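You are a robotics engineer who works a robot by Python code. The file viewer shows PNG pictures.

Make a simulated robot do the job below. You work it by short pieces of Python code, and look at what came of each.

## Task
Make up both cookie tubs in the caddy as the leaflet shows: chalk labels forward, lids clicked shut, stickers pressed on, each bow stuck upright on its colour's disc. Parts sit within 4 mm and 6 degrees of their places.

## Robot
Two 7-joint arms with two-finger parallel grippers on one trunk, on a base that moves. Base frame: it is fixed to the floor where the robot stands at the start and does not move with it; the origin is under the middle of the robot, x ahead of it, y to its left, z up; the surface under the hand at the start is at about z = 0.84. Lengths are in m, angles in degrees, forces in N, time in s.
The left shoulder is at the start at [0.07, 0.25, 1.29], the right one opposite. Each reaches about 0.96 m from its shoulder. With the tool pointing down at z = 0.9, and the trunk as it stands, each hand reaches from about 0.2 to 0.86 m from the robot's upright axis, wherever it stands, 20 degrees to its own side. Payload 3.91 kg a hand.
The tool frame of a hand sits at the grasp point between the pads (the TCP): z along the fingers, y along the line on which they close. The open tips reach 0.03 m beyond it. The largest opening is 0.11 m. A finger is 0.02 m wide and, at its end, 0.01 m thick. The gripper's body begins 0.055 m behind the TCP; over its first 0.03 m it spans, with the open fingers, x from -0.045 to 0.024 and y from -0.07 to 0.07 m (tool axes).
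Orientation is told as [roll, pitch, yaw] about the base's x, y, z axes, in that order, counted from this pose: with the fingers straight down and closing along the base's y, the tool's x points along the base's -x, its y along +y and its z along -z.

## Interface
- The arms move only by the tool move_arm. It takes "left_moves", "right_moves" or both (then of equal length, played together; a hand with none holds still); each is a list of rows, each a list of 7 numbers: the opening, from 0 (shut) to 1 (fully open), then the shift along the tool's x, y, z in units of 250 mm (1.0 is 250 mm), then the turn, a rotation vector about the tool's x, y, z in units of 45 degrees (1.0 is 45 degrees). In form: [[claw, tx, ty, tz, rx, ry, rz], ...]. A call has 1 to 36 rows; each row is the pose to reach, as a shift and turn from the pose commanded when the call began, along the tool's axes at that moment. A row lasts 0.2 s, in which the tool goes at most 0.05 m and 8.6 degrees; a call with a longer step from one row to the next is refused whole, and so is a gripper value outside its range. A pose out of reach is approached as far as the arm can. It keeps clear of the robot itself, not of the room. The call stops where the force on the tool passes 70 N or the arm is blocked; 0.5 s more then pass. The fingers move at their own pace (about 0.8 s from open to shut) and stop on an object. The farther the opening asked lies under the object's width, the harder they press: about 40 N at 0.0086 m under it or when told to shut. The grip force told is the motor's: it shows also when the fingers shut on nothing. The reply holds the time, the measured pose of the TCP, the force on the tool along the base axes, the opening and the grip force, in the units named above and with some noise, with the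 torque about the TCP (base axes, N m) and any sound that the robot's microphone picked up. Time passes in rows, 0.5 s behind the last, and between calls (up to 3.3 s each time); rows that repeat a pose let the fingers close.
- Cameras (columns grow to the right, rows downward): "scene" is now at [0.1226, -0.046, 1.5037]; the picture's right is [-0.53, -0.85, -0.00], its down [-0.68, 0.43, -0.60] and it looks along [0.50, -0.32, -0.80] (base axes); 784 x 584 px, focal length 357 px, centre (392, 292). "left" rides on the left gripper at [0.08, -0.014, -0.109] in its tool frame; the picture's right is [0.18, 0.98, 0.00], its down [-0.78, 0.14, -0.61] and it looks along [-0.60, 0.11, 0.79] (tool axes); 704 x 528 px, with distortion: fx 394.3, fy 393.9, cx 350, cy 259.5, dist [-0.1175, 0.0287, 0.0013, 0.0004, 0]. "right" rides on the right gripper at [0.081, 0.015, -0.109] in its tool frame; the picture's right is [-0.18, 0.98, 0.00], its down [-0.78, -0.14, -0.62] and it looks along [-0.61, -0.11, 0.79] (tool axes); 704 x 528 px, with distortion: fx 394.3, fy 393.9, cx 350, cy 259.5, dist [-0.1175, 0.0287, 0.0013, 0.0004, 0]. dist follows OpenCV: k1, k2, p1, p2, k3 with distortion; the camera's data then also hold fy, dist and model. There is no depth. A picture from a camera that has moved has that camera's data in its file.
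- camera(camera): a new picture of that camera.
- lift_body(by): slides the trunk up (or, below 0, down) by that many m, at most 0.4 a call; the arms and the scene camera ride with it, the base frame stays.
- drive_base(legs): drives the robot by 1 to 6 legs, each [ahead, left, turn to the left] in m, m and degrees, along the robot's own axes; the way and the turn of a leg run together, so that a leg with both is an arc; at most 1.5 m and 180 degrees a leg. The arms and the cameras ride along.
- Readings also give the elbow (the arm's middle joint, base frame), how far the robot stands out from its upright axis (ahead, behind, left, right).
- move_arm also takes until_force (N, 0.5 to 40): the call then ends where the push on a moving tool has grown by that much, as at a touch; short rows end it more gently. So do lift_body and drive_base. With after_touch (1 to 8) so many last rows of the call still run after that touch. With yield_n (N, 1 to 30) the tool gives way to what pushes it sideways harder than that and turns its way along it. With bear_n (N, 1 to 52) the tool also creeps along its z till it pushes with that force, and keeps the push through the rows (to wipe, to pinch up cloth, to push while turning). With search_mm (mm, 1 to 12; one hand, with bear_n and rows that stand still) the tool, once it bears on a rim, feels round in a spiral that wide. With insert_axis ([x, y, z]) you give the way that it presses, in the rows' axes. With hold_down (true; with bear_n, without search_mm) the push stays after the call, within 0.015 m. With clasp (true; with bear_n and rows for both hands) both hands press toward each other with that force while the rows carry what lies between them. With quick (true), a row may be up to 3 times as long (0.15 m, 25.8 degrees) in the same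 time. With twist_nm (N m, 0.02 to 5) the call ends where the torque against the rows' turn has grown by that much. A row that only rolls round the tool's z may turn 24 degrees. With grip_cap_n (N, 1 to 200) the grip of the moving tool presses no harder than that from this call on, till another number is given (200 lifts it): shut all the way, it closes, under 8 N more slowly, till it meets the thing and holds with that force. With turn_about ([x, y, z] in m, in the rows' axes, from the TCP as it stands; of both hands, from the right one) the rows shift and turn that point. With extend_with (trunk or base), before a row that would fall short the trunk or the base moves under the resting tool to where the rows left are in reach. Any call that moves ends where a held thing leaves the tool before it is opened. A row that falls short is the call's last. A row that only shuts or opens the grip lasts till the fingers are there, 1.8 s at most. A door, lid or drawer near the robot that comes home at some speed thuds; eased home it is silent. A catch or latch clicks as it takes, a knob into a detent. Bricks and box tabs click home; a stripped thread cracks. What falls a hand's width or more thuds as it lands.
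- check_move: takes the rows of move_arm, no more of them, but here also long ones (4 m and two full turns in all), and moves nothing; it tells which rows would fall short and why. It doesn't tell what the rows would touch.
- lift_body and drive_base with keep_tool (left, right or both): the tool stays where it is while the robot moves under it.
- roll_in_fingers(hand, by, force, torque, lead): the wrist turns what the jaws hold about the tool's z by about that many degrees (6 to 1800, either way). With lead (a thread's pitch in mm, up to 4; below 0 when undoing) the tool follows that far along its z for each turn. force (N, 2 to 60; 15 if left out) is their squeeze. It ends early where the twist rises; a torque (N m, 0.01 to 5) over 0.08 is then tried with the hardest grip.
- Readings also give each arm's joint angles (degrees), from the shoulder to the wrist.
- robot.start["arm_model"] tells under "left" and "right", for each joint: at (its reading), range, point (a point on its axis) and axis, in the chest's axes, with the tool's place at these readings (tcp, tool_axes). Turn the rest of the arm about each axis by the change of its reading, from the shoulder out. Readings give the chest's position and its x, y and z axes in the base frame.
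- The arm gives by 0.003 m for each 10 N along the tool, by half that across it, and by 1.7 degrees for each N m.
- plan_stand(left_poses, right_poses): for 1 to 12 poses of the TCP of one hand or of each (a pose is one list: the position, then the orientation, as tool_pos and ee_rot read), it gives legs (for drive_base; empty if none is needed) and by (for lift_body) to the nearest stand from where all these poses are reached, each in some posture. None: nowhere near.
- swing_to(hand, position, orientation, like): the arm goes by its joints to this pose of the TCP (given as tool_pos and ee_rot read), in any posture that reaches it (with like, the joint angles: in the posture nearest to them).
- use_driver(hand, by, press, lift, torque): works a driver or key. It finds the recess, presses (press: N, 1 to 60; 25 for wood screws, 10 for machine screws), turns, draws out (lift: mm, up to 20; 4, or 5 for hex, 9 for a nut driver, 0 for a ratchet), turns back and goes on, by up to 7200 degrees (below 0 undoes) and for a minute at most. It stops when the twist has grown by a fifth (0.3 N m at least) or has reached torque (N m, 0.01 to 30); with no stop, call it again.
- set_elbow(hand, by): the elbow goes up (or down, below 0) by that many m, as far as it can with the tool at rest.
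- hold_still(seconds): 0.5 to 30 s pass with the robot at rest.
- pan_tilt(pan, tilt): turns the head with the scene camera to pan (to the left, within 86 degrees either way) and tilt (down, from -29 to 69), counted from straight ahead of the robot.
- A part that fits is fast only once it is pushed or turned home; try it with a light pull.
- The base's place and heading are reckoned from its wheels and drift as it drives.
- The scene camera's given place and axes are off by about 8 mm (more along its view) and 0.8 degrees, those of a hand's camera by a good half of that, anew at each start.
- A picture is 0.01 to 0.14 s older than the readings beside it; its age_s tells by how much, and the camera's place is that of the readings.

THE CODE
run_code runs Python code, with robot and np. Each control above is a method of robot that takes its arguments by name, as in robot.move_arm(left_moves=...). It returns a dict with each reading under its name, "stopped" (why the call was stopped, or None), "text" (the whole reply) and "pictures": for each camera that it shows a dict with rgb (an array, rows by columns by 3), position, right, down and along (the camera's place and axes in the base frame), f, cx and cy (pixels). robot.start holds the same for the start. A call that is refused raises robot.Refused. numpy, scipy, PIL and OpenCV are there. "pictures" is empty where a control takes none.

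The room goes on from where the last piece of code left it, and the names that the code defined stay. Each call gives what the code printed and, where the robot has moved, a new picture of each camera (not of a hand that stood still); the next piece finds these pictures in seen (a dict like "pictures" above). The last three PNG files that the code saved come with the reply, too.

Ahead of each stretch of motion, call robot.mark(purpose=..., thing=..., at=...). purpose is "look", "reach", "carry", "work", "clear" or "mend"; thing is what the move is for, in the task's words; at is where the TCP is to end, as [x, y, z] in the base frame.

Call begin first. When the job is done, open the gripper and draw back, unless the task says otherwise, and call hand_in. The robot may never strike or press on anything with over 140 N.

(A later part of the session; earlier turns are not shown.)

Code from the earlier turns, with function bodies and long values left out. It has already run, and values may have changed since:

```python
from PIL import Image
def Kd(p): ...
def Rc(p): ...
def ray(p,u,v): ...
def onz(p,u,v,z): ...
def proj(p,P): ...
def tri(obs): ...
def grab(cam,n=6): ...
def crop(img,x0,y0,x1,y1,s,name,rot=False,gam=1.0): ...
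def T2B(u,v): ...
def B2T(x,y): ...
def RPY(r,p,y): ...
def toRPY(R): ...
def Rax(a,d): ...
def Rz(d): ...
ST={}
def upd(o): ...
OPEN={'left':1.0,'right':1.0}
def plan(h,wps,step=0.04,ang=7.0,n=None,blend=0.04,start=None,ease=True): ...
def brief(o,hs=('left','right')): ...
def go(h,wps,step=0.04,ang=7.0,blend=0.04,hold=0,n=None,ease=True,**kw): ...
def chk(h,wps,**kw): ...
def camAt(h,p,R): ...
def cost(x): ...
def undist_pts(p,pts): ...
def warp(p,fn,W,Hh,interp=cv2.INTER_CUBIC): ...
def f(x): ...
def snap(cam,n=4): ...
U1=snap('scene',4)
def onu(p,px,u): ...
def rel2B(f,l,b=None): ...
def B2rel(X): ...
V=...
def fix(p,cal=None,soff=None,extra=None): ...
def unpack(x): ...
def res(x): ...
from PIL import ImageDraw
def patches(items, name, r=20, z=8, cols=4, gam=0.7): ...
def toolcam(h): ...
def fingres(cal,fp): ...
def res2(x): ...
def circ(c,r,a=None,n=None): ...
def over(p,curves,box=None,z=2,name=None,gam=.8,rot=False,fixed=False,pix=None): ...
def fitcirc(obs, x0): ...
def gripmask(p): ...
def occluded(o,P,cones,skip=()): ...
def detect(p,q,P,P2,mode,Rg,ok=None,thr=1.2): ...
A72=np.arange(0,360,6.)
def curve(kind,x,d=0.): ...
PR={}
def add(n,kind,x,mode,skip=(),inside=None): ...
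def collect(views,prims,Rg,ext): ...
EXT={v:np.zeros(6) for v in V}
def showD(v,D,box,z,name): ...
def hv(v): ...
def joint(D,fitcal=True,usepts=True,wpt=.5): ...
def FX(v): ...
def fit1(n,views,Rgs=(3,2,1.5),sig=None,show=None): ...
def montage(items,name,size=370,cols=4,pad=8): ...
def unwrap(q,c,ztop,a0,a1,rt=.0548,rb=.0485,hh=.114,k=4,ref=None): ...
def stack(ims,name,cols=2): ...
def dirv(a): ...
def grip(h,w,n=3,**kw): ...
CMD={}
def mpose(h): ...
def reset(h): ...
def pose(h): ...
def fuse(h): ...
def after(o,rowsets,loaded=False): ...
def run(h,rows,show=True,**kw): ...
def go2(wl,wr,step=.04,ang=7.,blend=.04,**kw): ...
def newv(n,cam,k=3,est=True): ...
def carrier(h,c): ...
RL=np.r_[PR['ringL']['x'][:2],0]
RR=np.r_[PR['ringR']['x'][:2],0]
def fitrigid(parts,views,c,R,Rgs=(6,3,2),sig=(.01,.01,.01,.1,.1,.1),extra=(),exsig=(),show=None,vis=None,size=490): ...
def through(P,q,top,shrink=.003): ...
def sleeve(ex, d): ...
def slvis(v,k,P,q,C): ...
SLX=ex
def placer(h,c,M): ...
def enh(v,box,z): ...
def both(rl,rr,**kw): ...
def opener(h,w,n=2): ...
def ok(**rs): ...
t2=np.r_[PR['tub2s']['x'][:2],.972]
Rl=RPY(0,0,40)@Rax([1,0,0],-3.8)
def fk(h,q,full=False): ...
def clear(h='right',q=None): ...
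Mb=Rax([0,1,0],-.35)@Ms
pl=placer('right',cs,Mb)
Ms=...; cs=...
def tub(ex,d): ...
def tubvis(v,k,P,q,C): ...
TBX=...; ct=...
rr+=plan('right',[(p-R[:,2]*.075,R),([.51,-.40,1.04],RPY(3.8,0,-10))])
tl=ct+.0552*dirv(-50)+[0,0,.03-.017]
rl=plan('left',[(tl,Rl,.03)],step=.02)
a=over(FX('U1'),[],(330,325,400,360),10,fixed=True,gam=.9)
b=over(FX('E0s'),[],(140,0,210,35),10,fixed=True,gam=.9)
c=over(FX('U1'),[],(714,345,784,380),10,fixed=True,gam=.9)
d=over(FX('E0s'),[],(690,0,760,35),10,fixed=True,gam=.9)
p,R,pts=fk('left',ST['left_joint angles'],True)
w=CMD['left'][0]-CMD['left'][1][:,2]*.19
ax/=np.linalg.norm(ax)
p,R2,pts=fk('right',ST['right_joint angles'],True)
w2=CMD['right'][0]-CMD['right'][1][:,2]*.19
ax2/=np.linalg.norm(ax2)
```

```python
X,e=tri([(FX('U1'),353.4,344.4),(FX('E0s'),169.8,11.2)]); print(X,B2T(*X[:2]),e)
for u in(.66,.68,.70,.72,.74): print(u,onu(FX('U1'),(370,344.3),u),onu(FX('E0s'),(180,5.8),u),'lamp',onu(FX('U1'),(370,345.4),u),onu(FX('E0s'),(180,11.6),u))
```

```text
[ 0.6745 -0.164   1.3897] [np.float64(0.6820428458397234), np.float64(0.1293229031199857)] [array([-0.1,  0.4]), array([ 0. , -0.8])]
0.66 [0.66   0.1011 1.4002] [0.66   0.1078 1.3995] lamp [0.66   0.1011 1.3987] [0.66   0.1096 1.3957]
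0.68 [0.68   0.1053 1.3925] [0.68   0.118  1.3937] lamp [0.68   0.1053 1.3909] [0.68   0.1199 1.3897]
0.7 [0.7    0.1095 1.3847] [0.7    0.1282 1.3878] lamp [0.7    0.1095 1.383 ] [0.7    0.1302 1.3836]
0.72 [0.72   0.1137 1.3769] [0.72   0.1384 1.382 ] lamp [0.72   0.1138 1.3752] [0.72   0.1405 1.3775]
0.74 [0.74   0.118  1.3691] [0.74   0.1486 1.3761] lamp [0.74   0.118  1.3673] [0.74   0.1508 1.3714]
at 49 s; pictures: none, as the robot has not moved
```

```python
o=grip('left',0,1,grip_cap_n=20)
newv('E1l','left')
ct,Mt,_=fitrigid(tub,['E1l'],ct,np.eye(3),extra=TBX,exsig=[1e-5]*7,sig=(.01,.01,.01,.1,.1,1e-4),vis=tubvis,Rgs=(8,4,2))
if o['left_opening']>.002:
    pl=placer('left',ct,np.eye(3))
    w=[pl(ct+[.008,0,.04],np.eye(3)),pl([.57,-.07,ct[2]+.075],np.eye(3))]
    if ok(left=plan('left',w)):
        robot.mark(purpose='carry',thing='left tub',at=pl(RL+[0,0,.982],np.eye(3))[0].tolist())
        o=go('left',w,blend=.025); newv('E2l','left')
        ct,Mt,_=fitrigid(tub,['E2l'],[.57,-.07,ct[2]+.075],Mt,extra=TBX,exsig=[1e-5]*7,sig=(.01,.01,.01,.1,.1,1e-4),vis=tubvis,Rgs=(12,6,3,2),show='a.png',size=800)
```

```text
t 50.9 stopped: None
left [0.4875, -0.092, 0.9868] [3.9, -0.2, 40.0] F [0.9, -0.8, 0.4] T [0.0, 0.0, 0.0] open 0.0081 grip 29.3 q [74.3, 46.9, -99.5, 142.0, -109.7, 87.6, -24.0] elb [0.6369, 0.2374, 1.2101]
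  > left joints allow a turn about the tool's z of: [150.0, -210.0]
  > stops so far: 1
  est [ 0.4866 -0.0905  0.9862] [ 3.8 -0.1 40. ]
c [ 0.4523 -0.0482  0.9736] axis [-0.0049  0.0041  1.    ] heading 0.0 ex [-0.0009  0.0578  0.0502 -0.124   0.042  -0.0018  0.0524] sd mm/deg [0.1 0.2 0.2] [0.1 0.1 0. ] [0. 0. 0. 0. 0. 0. 0.] cost 9.2 [('E1l', 0, 20), ('E1l', 1, 23), ('E1l', 2, 17), ('E1l', 3, 18)]
{'left': 6} every row is in reach
t 52.6 stopped: None
left [0.6042, -0.1126, 1.0611] [3.6, -0.1, 39.9] F [0.3, -1.0, -0.4] T [0.0, 0.02, -0.01] open 0.008 grip 29.0 q [85.3, 49.0, -91.0, 127.9, -92.7, 90.8, -41.7] elb [0.6418, 0.2498, 1.2646]
  > left joints allow a turn about the tool's z of: [130.0, -210.0]
  > stops so far: 1
  est [ 0.6043 -0.1124  1.0612] [ 3.8 -0.1 40. ]
c [ 0.5699 -0.0695  1.0474] axis [-0.0082  0.0032  1.    ] heading 0.0 ex [-0.0009  0.0578  0.0502 -0.124   0.042  -0.0018  0.0524] sd mm/deg [0.1 0.2 0.2] [0.1 0.1 0. ] [0. 0. 0. 0. 0. 0. 0.] cost 18.0 [('E2l', 0, 20), ('E2l', 1, 23), ('E2l', 2, 18), ('E2l', 3, 16)]
at 53 s; pictures: scene, left, a.png
```

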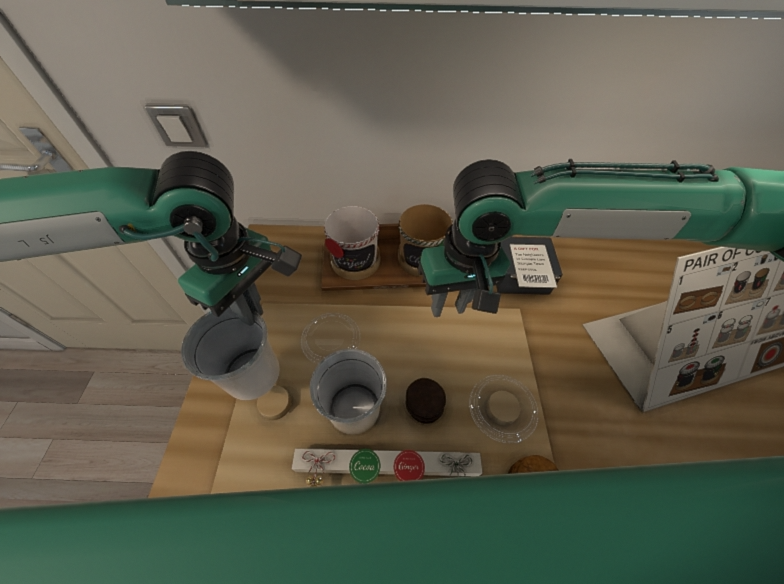

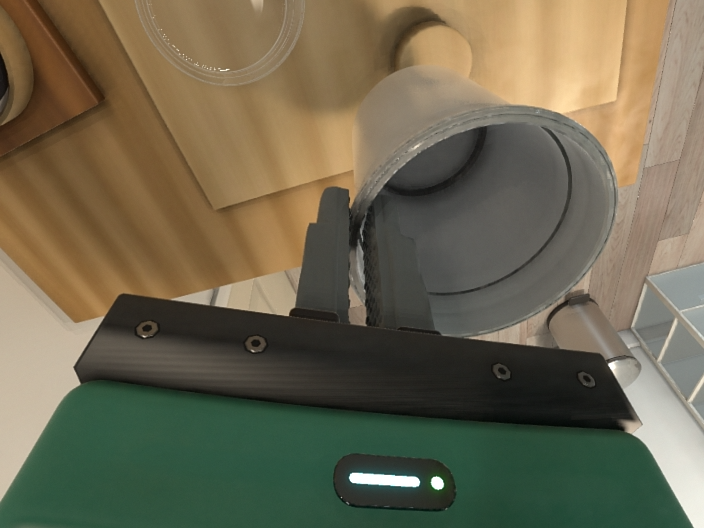

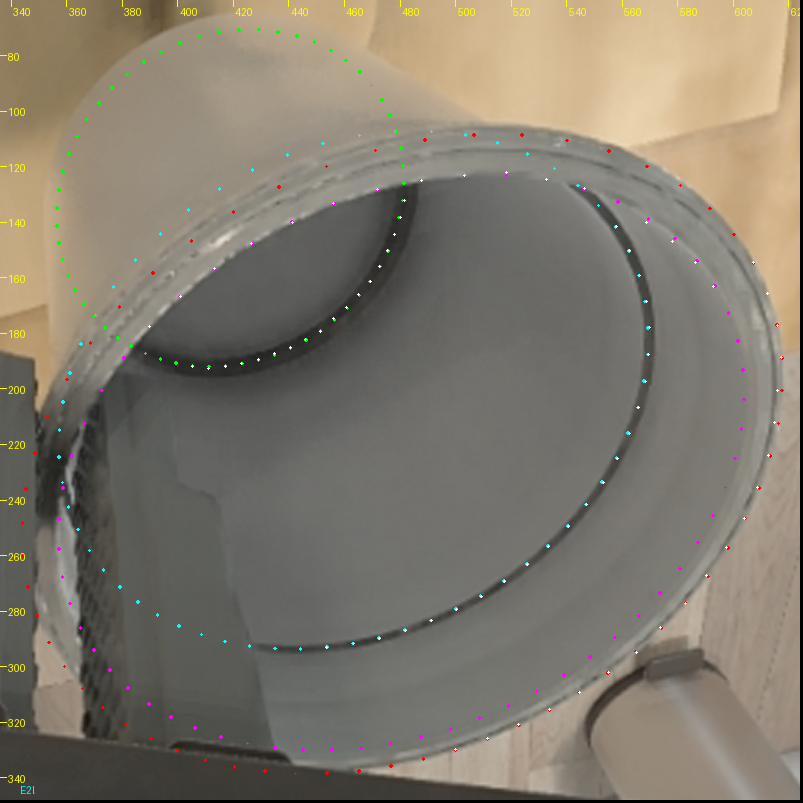

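```python
def slvis2(v,k,P,q,C):
    if k==1: return np.zeros(len(P),bool)
    if k==2: return P[:,2]<P[:,2].mean()+.003
def sleeve_s(ex,d): 
    a=sleeve(ex,d); return [(a[0][0],(1,.9)),(a[1][0],None),a[2]]
newv('E2s','scene')
fitrigid(sleeve_s,['D0s','E0s','E2s'],RL+[0,0,.970],Rz(118),extra=SLX,exsig=[1e-5]*4,vis=slvis2,sig=(.01,.01,.0005,.001,.001,.1),Rgs=(3,2,1.5),show='a.png')
pl=placer('left',ct,Mt); I=np.eye(3); SLp=np.array([.7938,-.3305,0])
w=[pl([.70,-.21,1.112],I),pl(SLp+[0,0,1.112],I)]
t1=np.r_[PR['tub1s']['x'][:2],.9727]; Rr=RPY(0,0,-10)@Rax([1,0,0],-3.8); tr=t1+.0542*dirv(-100)+[0,0,.03-.016]
rl=plan('left',w); rr=plan('right',[(tr-Rr[:,2]*.05,Rr,.03)],n=len(rl))
if ok(left=rl) and ok(right=rr):
    robot.mark(purpose='carry',thing='left tub',at=pl(SLp+[0,0,.982],I)[0].tolist())
    both(rl,rr); newv('E3l','left');newv('E3r','right');newv('E3s','scene'); print(clear(),clear('left'))
    ct,Mt,_=fitrigid(tub,['E3l'],SLp+[0,0,1.112],I,extra=TBX,exsig=[1e-5]*7,sig=(.01,.01,.01,.1,.1,1e-4),vis=tubvis,Rgs=(6,3,2))
    over(V['E3l'],[circ(SLp+[0,0,.970],.0548),circ(RR+[0,0,.970],.0548),circ(ct-Mt[:,2]*.124,.0455)],(150,0,704,330),2.5,'b.png')
```

```text
c [ 0.7971 -0.3315  0.9696] axis [ 0.0001 -0.0001  1.    ] heading 119.7 ex [ 0.0467  0.0588 -0.0247  0.024 ] sd mm/deg [0.6 0.2 0.5] [0.1 0.1 0.5] [0. 0. 0. 0.] cost 29.6 [('D0s', 0, 60), ('D0s', 2, 33), ('E0s', 0, 60), ('E0s', 2, 33), ('E2s', 0, 58), ('E2s', 2, 33)]
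{'left': 11} every row is in reach
{'right': 11} every row is in reach
t 55.5 stopped: None
left [0.8293, -0.3746, 1.1256] [4.2, 0.1, 40.1] F [1.0, -0.6, -0.5] T [-0.01, -0.02, -0.01] open 0.008 grip 27.8 q [91.7, 5.0, -88.3, 52.1, -88.7, 96.3, -73.3] elb [0.6665, -0.0522, 1.3009]
right [0.4612, -0.2701, 1.0356] [3.8, -0.1, -10.0] F [-0.5, -0.1, -0.3] T [0.04, -0.01, -0.03] open 0.0294 grip 0.0 q [79.2, 21.8, -91.8, 130.1, 77.5, -88.3, 98.7] elb [0.426, -0.6517, 1.2174]
  > left joints allow a turn about the tool's z of: [90.0, -240.0]
  > right joints allow a turn about the tool's z of: [80.0, -270.0]
  > stops so far: 1
  est left [ 0.8285 -0.3737  1.1254] [ 4.2  0.1 40. ]
  est right [ 0.462  -0.2699  1.0363] [  3.8  -0.  -10. ]
(np.float64(0.134), np.float64(0.167)) (np.float64(0.58), np.float64(0.067))
c [ 0.7944 -0.331   1.1119] axis [ 0.006  -0.0001  1.    ] heading 0.0 ex [-0.0009  0.0578  0.0502 -0.124   0.042  -0.0018  0.0524] sd mm/deg [0.1 0.2 0.2] [0.1 0.1 0. ] [0. 0. 0. 0. 0. 0. 0.] cost 18.9 [('E3l', 0, 19), ('E3l', 1, 23), ('E3l', 2, 18), ('E3l', 3, 15)]
at 55 s; pictures: scene, right, left, a.png, b.png
```

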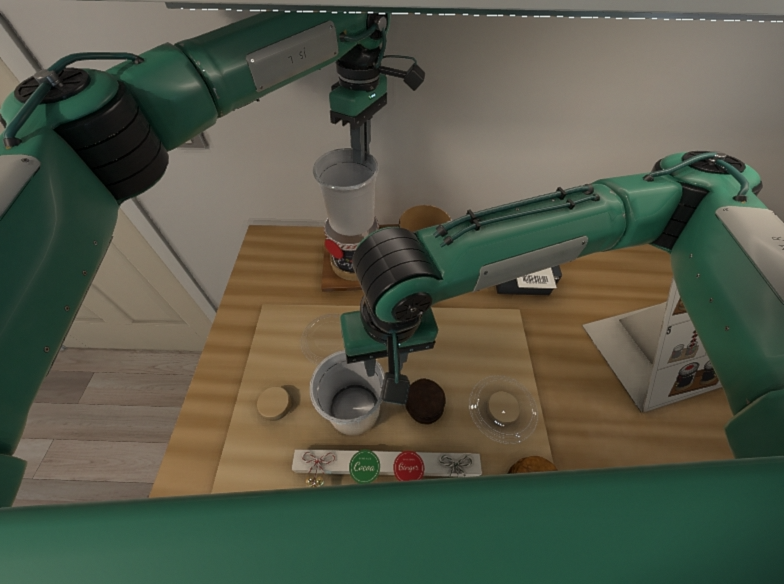

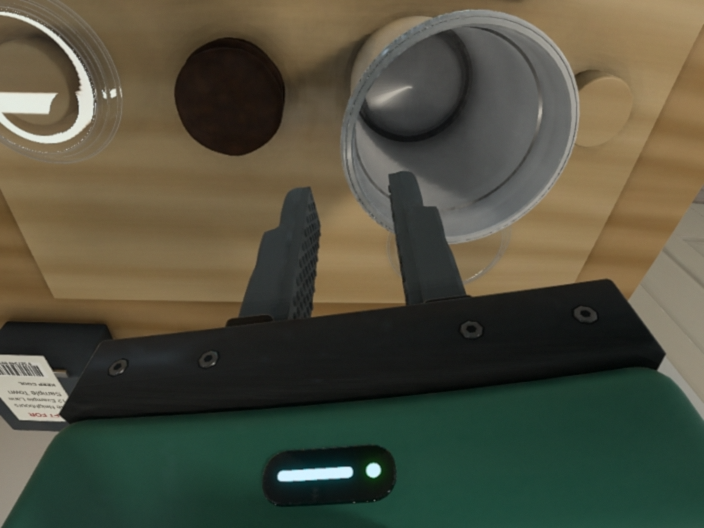

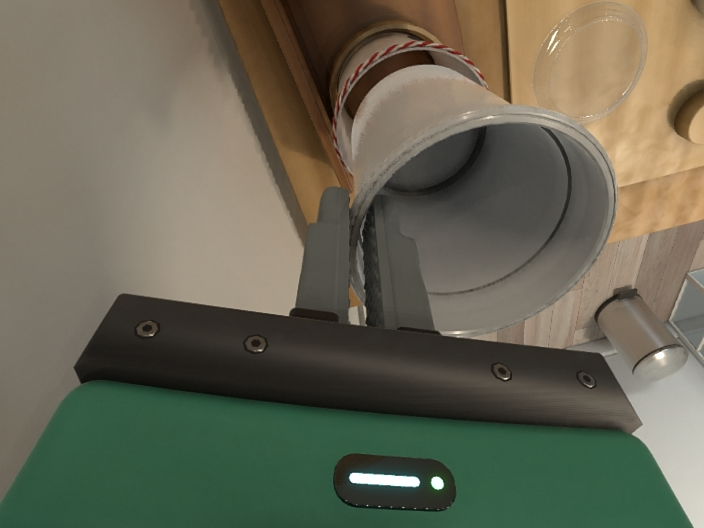

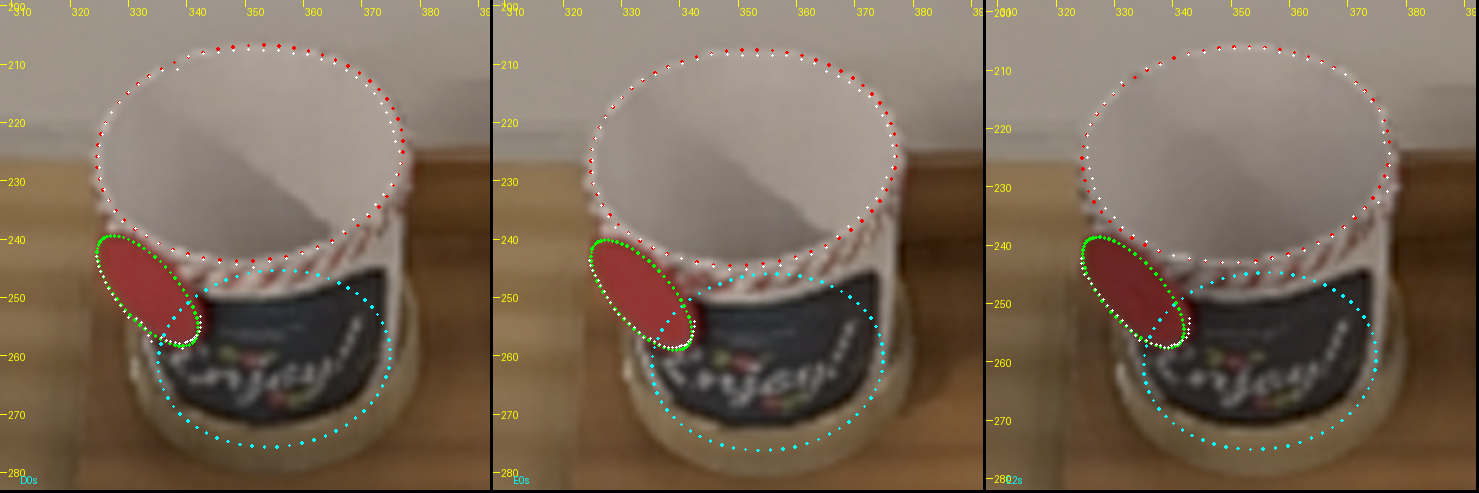

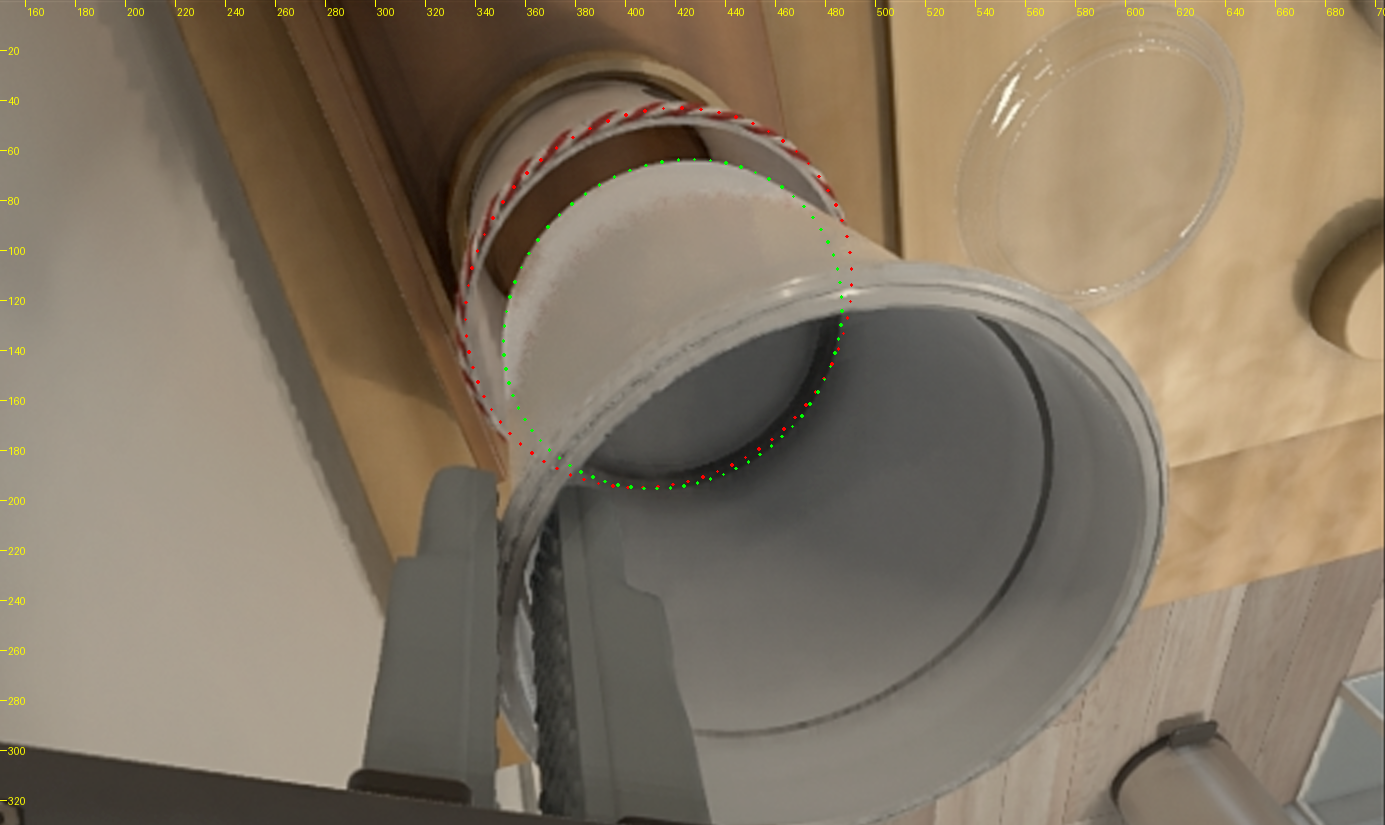

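```python
def rimonly(ex,d): return [(circ([0,0,0],.0548,A72+d),(1,1.0)),(circ([ex[0],ex[1],-.092],.0544,A72+d),(1,1.8))]
def vis3(v,k,P,q,C):
    uv=proj(q,P); return (uv[:,1]<(120 if k==0 else 75))&(uv[:,0]<478 if k==0 else uv[:,0]<425)
csl,_,e=fitrigid(rimonly,['E3l'],[.796,-.329,.970],I,extra=[0,0],exsig=[.004,.004],sig=(.01,.01,.0003,1e-4,1e-4,1e-4),vis=vis3,Rgs=(2.5,2,1.5),show='a.png',size=600)
SLp=np.r_[csl[:2],0]
if np.linalg.norm(SLp[:2]-[.7955,-.3295])<.003:
    pl=placer('left',ct,Mt)
    robot.mark(purpose='carry',thing='left tub',at=pl(SLp+[0,0,.981],I)[0].tolist())
    o=go('left',[pl(SLp+[0,0,1.09],I),pl(SLp+[0,0,1.02],I)],step=.03,show=False)
    o=go('left',[pl(SLp+[0,0,.977],I)],step=.008,until_force=3)
    newv('E4l','left',est=False); newv('E4s','scene')
    fitrigid(tub,['E4l'],SLp+[0,0,CMD['left'][0][2]-.0135],I,extra=TBX,exsig=[1e-5]*7,sig=(.01,.01,.01,.1,.1,1e-4),vis=tubvis,Rgs=(6,3,2))
```

```text
c [ 0.7954 -0.328   0.97  ] axis [0. 0. 1.] heading 0.0 ex [-0.0012 -0.0021] sd mm/deg [0.1 0.1 0.3] [0. 0. 0.] [0.3 0.2] cost 2.5 [('E3l', 0, 21), ('E3l', 1, 17)]
  (pose reset; off by [0.0008 0.0002 0.0112] 0.3 )
t 58.9 stopped: stopped in row 6 (left hand): the force on the tool changed by as much as was asked; the commanded pose now lies on the row's line, as far along as the tool got
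left [0.8303, -0.3705, 1.0019] [3.8, -0.3, 40.1] F [0.9, 0.4, -0.4] T [-0.03, -0.01, 0.01] open 0.008 grip 28.5 q [82.8, 4.8, -92.1, 50.9, -93.2, 86.9, -74.1] elb [0.6615, -0.051, 1.2386]
  > left joints allow a turn about the tool's z of: [90.0, -250.0]
  > stops so far: 1
  > stopped in row 6 (left hand): the force on the tool changed by as much as was asked; the commanded pose now lies on the row's line, as far along as the tool got
  est [ 0.8303 -0.3705  1.0019] [ 3.8 -0.3 40.1]
c [ 0.7954 -0.3291  0.988 ] axis [0.0004 0.0002 1.    ] heading -0.0 ex [-0.0009  0.0578  0.0502 -0.124   0.042  -0.0018  0.0524] sd mm/deg [0.1 0.2 0.2] [0.1 0.1 0. ] [0. 0. 0. 0. 0. 0. 0.] cost 20.2 [('E4l', 0, 21), ('E4l', 1, 23), ('E4l', 2, 17), ('E4l', 3, 15)]
at 59 s; pictures: scene, left, a.png
```

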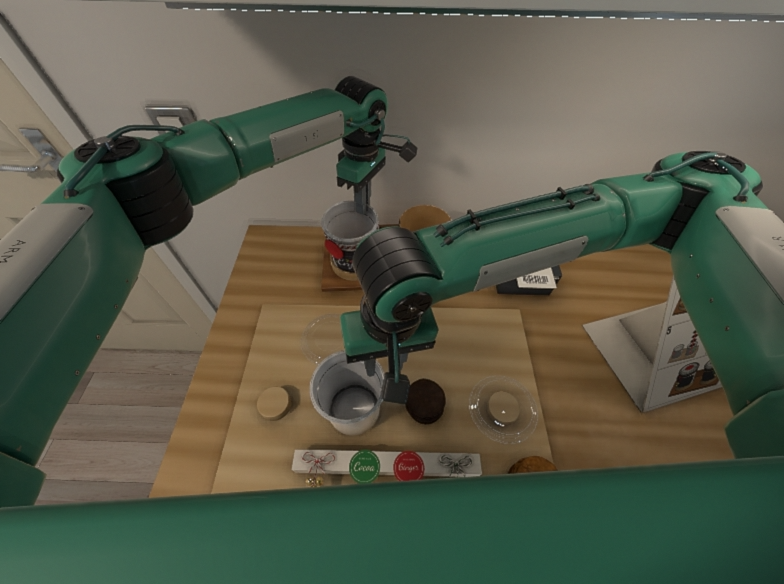

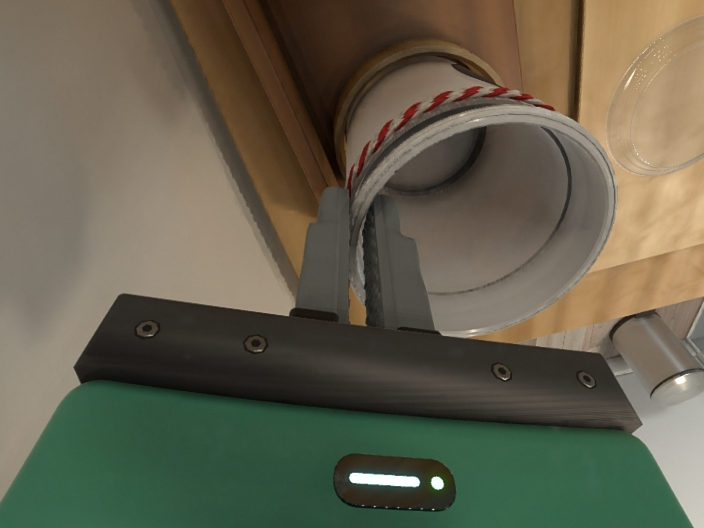

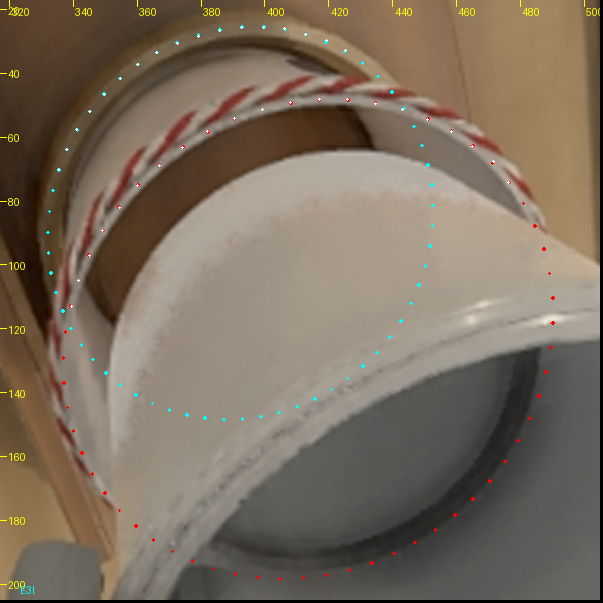

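```python
p,R=pose('left'); tp=p+[-.0014,-.0026,.0005]
robot.mark(purpose='carry',thing='left tub',at=tp.tolist())
rows=plan('left',[(tp,R)],n=1); rows+=[rows[-1]]+[[.024/.11]+rows[-1][1:]]*3
o=run('left',rows)
newv('E5l','left'); newv('E5s','scene')
def tubring(ex,d): return tub(TBX,d)+[(circ([ex[0],ex[1],ex[2]],.0544,A72+d),(1,2.2))]
def vis4(v,k,P,q,C):
    if k<4: return tubvis(v,k,P,q,C)
    c=C[0][0].mean(0); e=P-c; o=q['position']-c; cs_=(e[:,:2]@o[:2])/np.linalg.norm(e[:,:2],axis=1)/np.linalg.norm(o[:2])
    return (cs_>.55)&~occluded(q['position'],P,{'a':(c,.055,.046,.856)})
fitrigid(tubring,['E5l'],[.794,-.331,.981],I,extra=[0,0,-.103],exsig=[.005,.005,.001],sig=(.01,.01,.01,.1,.1,1e-4),vis=vis4,Rgs=(10,5,3,2),show='a.png',size=800)
```

```text
t 60.2 stopped: None
left [0.8279, -0.3752, 1.0038] [4.0, -0.1, 40.0] F [0.7, 0.3, 0.7] T [0.01, -0.02, 0.01] open 0.0239 grip 0.0 q [82.8, 4.3, -92.1, 50.5, -93.1, 87.0, -74.1] elb [0.6614, -0.0559, 1.2376]
  > left joints allow a turn about the tool's z of: [90.0, -250.0]
  > stops so far: 1
  est [ 0.8284 -0.3741  1.0031] [ 3.9 -0.2 40. ]
c [ 0.7955 -0.3314  0.9808] axis [ 0.0128 -0.0056  0.9999] heading 0.0 ex [ 0.0007 -0.0003 -0.1023] sd mm/deg [0.1 0.1 0.2] [0.1 0.1 0. ] [0.2 0.3 0.9] cost 27.4 [('E5l', 0, 26), ('E5l', 1, 24), ('E5l', 2, 22), ('E5l', 3, 23), ('E5l', 4, 19)]
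at 60 s; pictures: scene, left, a.png
```

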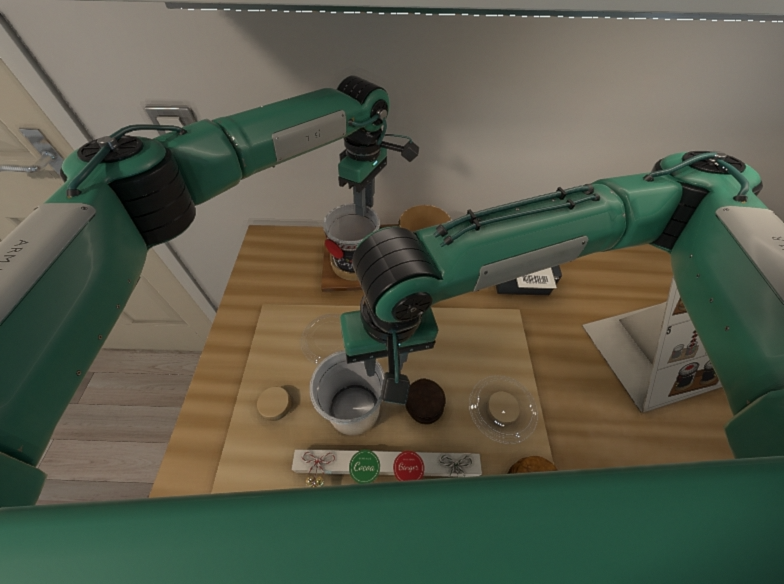

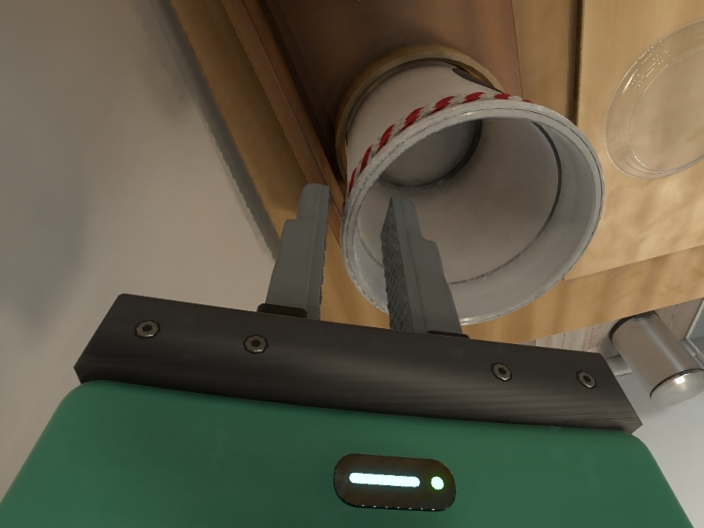

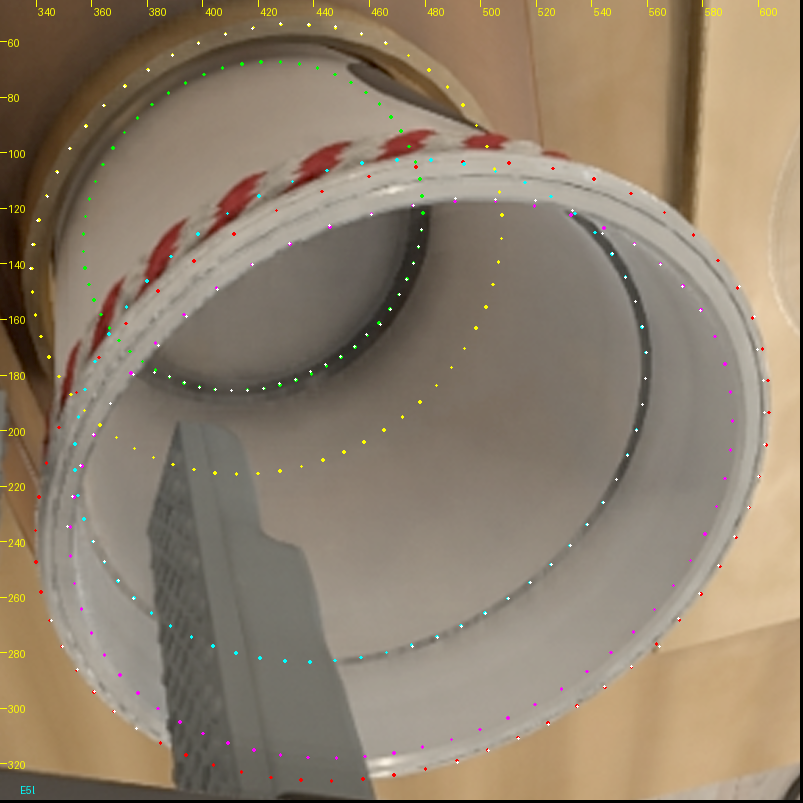

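```python
def toolplane(v,xp,yr,zr,k=9000):
    p=V[v]; c=fix(toolcam(p['cam'])); c['rgb']=p['rgb']
    W=int((yr[1]-yr[0])*k);Hh=int((zr[1]-zr[0])*k)
    a=warp(c,lambda u,w:np.stack([np.full_like(u,xp),yr[0]+u/k,zr[0]+w/k],1),W,Hh)
    im=Image.fromarray((255*(a/255.)**.7).astype(np.uint8)); d=ImageDraw.Draw(im)
    for y in np.arange(np.ceil(yr[0]*200)*5,yr[1]*1000,5):
        X=(y/1000-yr[0])*k; d.text((X+2,2),str(int(y)),fill='yellow')
        for z in np.arange(np.ceil(zr[0]*200)*5,zr[1]*1000,5): Y=(z/1000-zr[0])*k; d.point([(X,Y),(X+1,Y),(X,Y+1),(X-1,Y),(X,Y-1)],fill='red')
    for z in np.arange(np.ceil(zr[0]*100)*10,zr[1]*1000,10): d.text((2,(z/1000-zr[0])*k-5),str(int(z)),fill='yellow')
    return im
stack([toolplane('E0r',.0095,(-.04,.04),(-.06,.036)),toolplane('W1l',.0095,(-.04,.04),(-.06,.036))],'a.png')
a=over(FX('W1l'),[],(470,200,630,360),4.6,fixed=True,gam=.45); b=over(FX('C0l'),[],(430,110,545,225),6.4,fixed=True,gam=.45); c=over(FX('E3r'),[],(165,28,300,163),5.4,fixed=True,gam=.45); d=over(FX('C0r'),[],(610,25,704,119),7.8,fixed=True,gam=.45)
stack([a,b,c,d],'b.png')
```

```text
at 60 s; pictures: a.png, b.png
```

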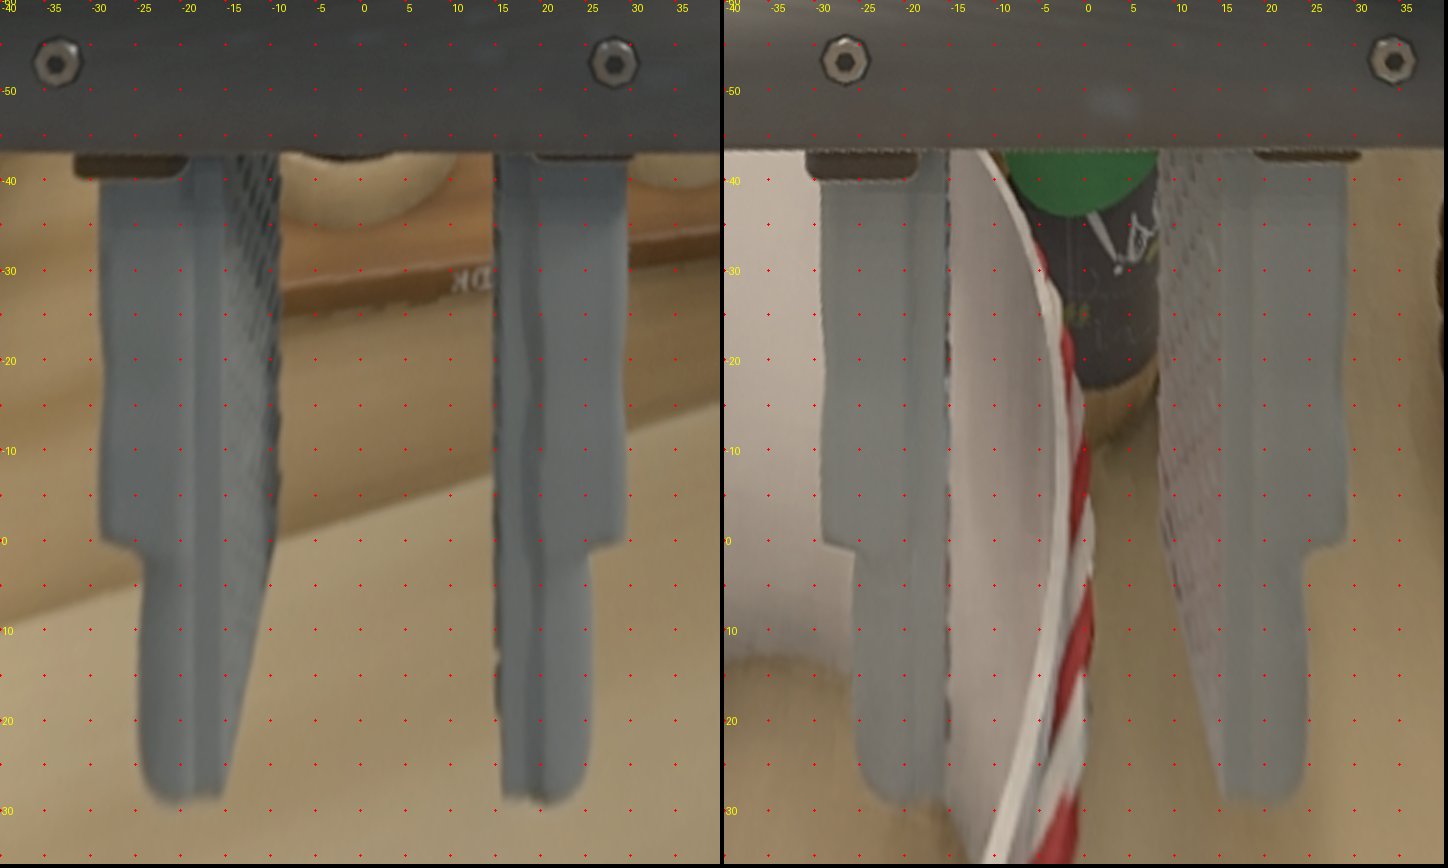

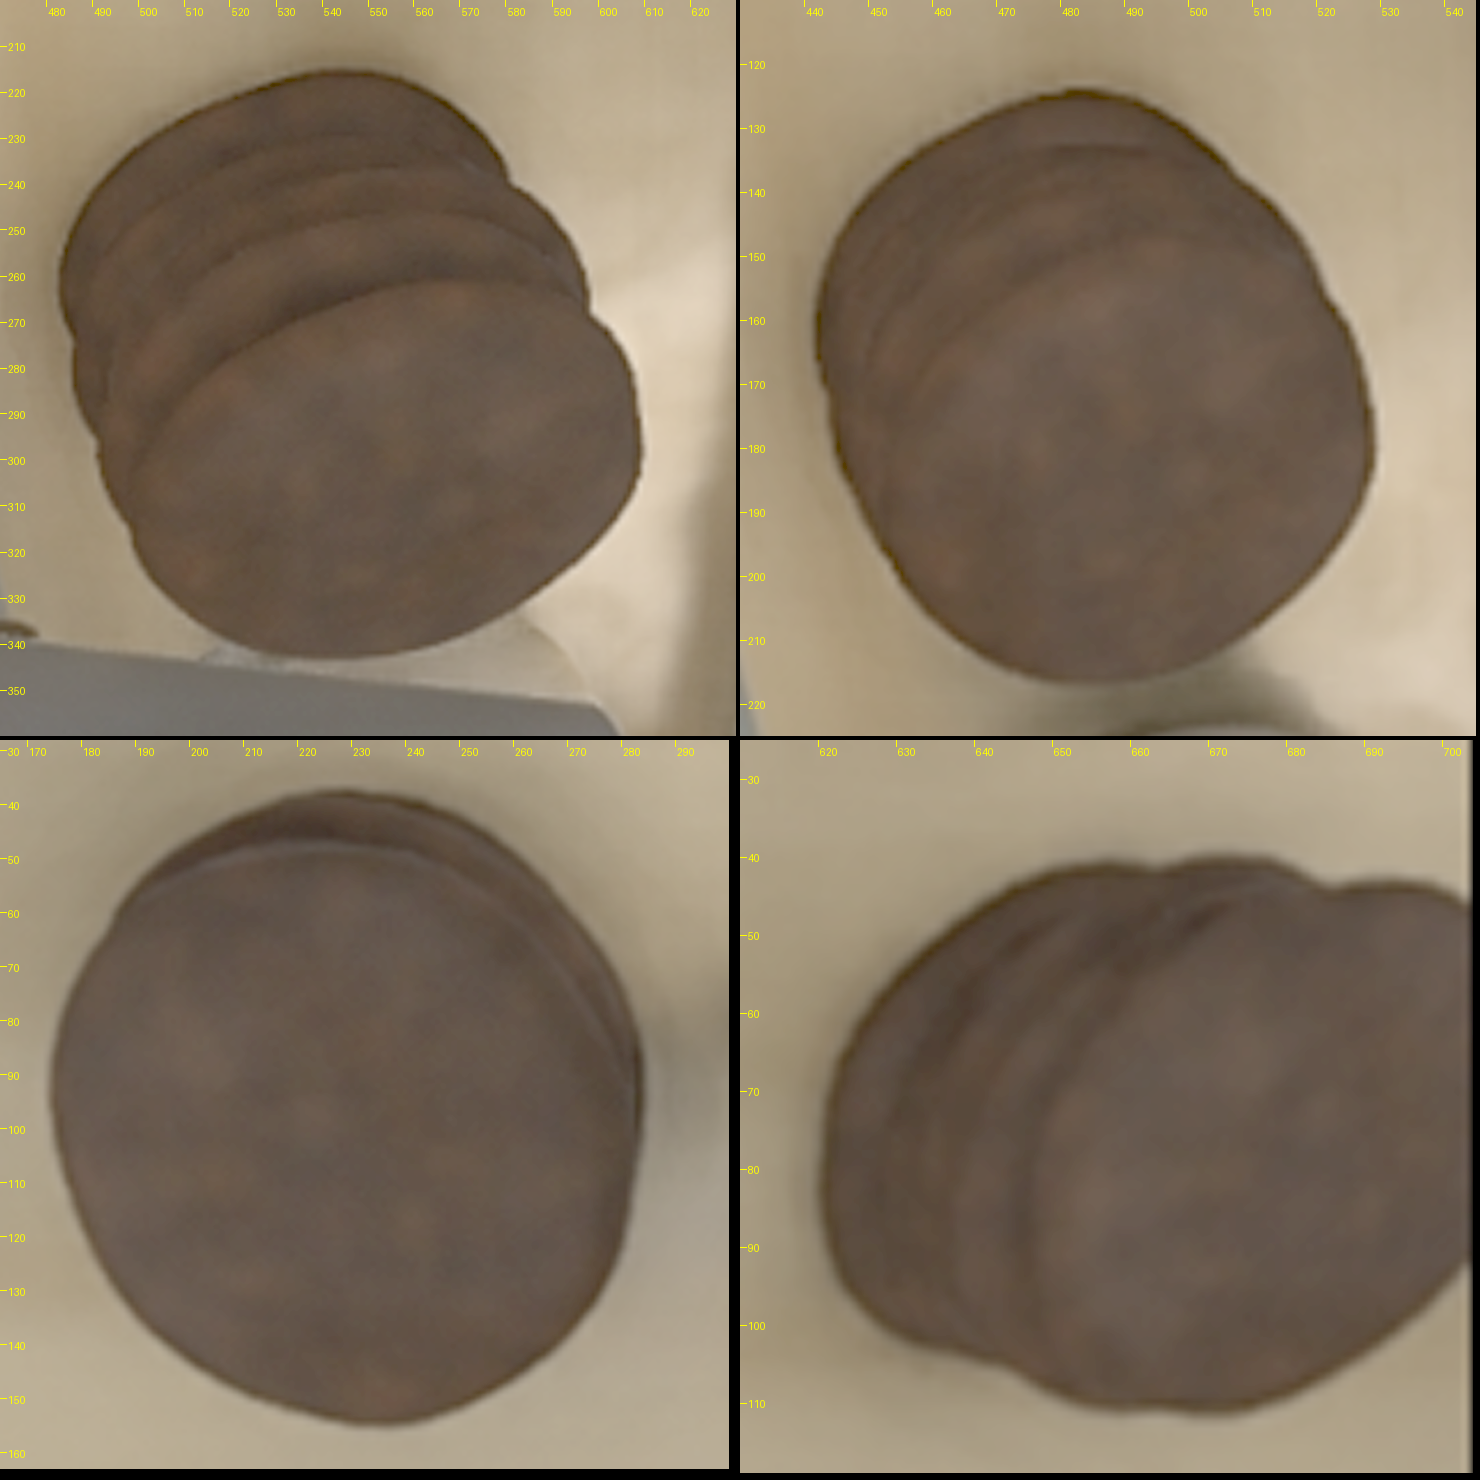

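```python
ct,Mt,_=fitrigid(tub,['E3r'],t1,I,extra=TBX,exsig=[1e-5]*7,sig=(.01,.01,.001,.002,.002,1e-4),vis=tubvis,Rgs=(5,3,2))
tr=ct+.0542*dirv(-100)+[0,0,.03-.015]
p,R=pose('left')
rl=plan('left',[(p+[0,0,.04],R,.024),([.76,-.24,1.06],RPY(0,0,30),.06),([.68,-.04,1.05],RPY(0,0,10),.11)])
rr=plan('right',[(tr,Rr,.03)],step=.02)
if ok(left=rl) and ok(right=rr):
    robot.mark(purpose='reach',thing='second tub (right hand); left hand draws back',at=tr.tolist())
    both(rl,rr); newv('F0l','left'); newv('F0s','scene')
    o=grip('right',0,1,grip_cap_n=15); newv('F1r','right')
    ct,Mt,_=fitrigid(tub,['F1r'],ct,I,extra=TBX,exsig=[1e-5]*7,sig=(.01,.01,.01,.1,.1,1e-4),vis=tubvis,Rgs=(8,4,2),show='a.png',size=700)
    fitrigid(sleeve_s,['F0s','E2s'],RR+[0,0,.970],Rz(-157),extra=SLX,exsig=[1e-5]*4,vis=slvis2,sig=(.01,.01,.0005,.001,.001,.1),Rgs=(3,2,1.5),show='b.png')
```

```text
c [ 0.473  -0.2129  0.9733] axis [0.0001 0.004  1.    ] heading -0.0 ex [-0.0009  0.0578  0.0502 -0.124   0.042  -0.0018  0.0524] sd mm/deg [0.1 0.1 0.2] [0.1 0.1 0. ] [0. 0. 0. 0. 0. 0. 0.] cost 29.8 [('E3r', 0, 28), ('E3r', 1, 25), ('E3r', 2, 34), ('E3r', 3, 21)]
{'left': 12} every row is in reach
{'right': 4} every row is in reach
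t 63.1 stopped: None
left [0.6798, -0.0396, 1.0494] [0.1, 0.1, 9.9] F [-0.4, -0.3, 0.1] T [0.0, -0.04, 0.02] open 0.1099 grip 0.0 q [84.5, 61.5, -91.6, 122.2, -95.8, 86.0, -89.7] elb [0.5954, 0.3213, 1.2688]
right [0.4635, -0.2676, 0.9877] [3.8, -0.2, -9.9] F [0.0, -0.8, 0.8] T [0.0, -0.02, 0.02] open 0.0294 grip 0.2 q [74.8, 21.6, -96.1, 127.5, 70.8, -85.7, 97.2] elb [0.4224, -0.6465, 1.1858]
  > left joints allow a turn about the tool's z of: [80.0, -260.0]
  > right joints allow a turn about the tool's z of: [90.0, -270.0]
  > stops so far: 1
  est left [ 0.6799 -0.0399  1.0498] [ 0.  0. 10.]
  est right [ 0.4636 -0.2666  0.9882] [  3.8  -0.  -10. ]
t 65.6 stopped: None
right [0.463, -0.268, 0.9882] [3.9, -0.2, -9.7] F [-0.1, 0.2, 1.3] T [0.01, -0.03, 0.06] open 0.0082 grip 27.1 q [74.7, 21.8, -96.1, 127.7, 70.8, -85.7, 97.1] elb [0.418, -0.6489, 1.1874]
  > right joints allow a turn about the tool's z of: [90.0, -270.0]
  > stops so far: 1
  est [ 0.4634 -0.2669  0.9882] [ 3.8 -0.1 -9.9]
c [ 0.474  -0.213   0.9733] axis [-0.0005  0.0078  1.    ] heading 0.0 ex [-0.0009  0.0578  0.0502 -0.124   0.042  -0.0018  0.0524] sd mm/deg [0.1 0.1 0.2] [0.1 0.1 0. ] [0. 0. 0. 0. 0. 0. 0.] cost 23.4 [('F1r', 0, 19), ('F1r', 1, 22), ('F1r', 2, 30), ('F1r', 3, 14)]
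c [ 0.7461 -0.4802  0.9702] axis [-0.0002  0.      1.    ] heading -154.9 ex [ 0.0467  0.0588 -0.0247  0.024 ] sd mm/deg [0.6 0.5 0.5] [0.1 0.1 0.7] [0. 0. 0. 0.] cost 33.2 [('F0s', 0, 44), ('F0s', 2, 11), ('E2s', 0, 48), ('E2s', 2, 25)]
at 66 s; pictures: scene, right, left, a.png, b.png
```

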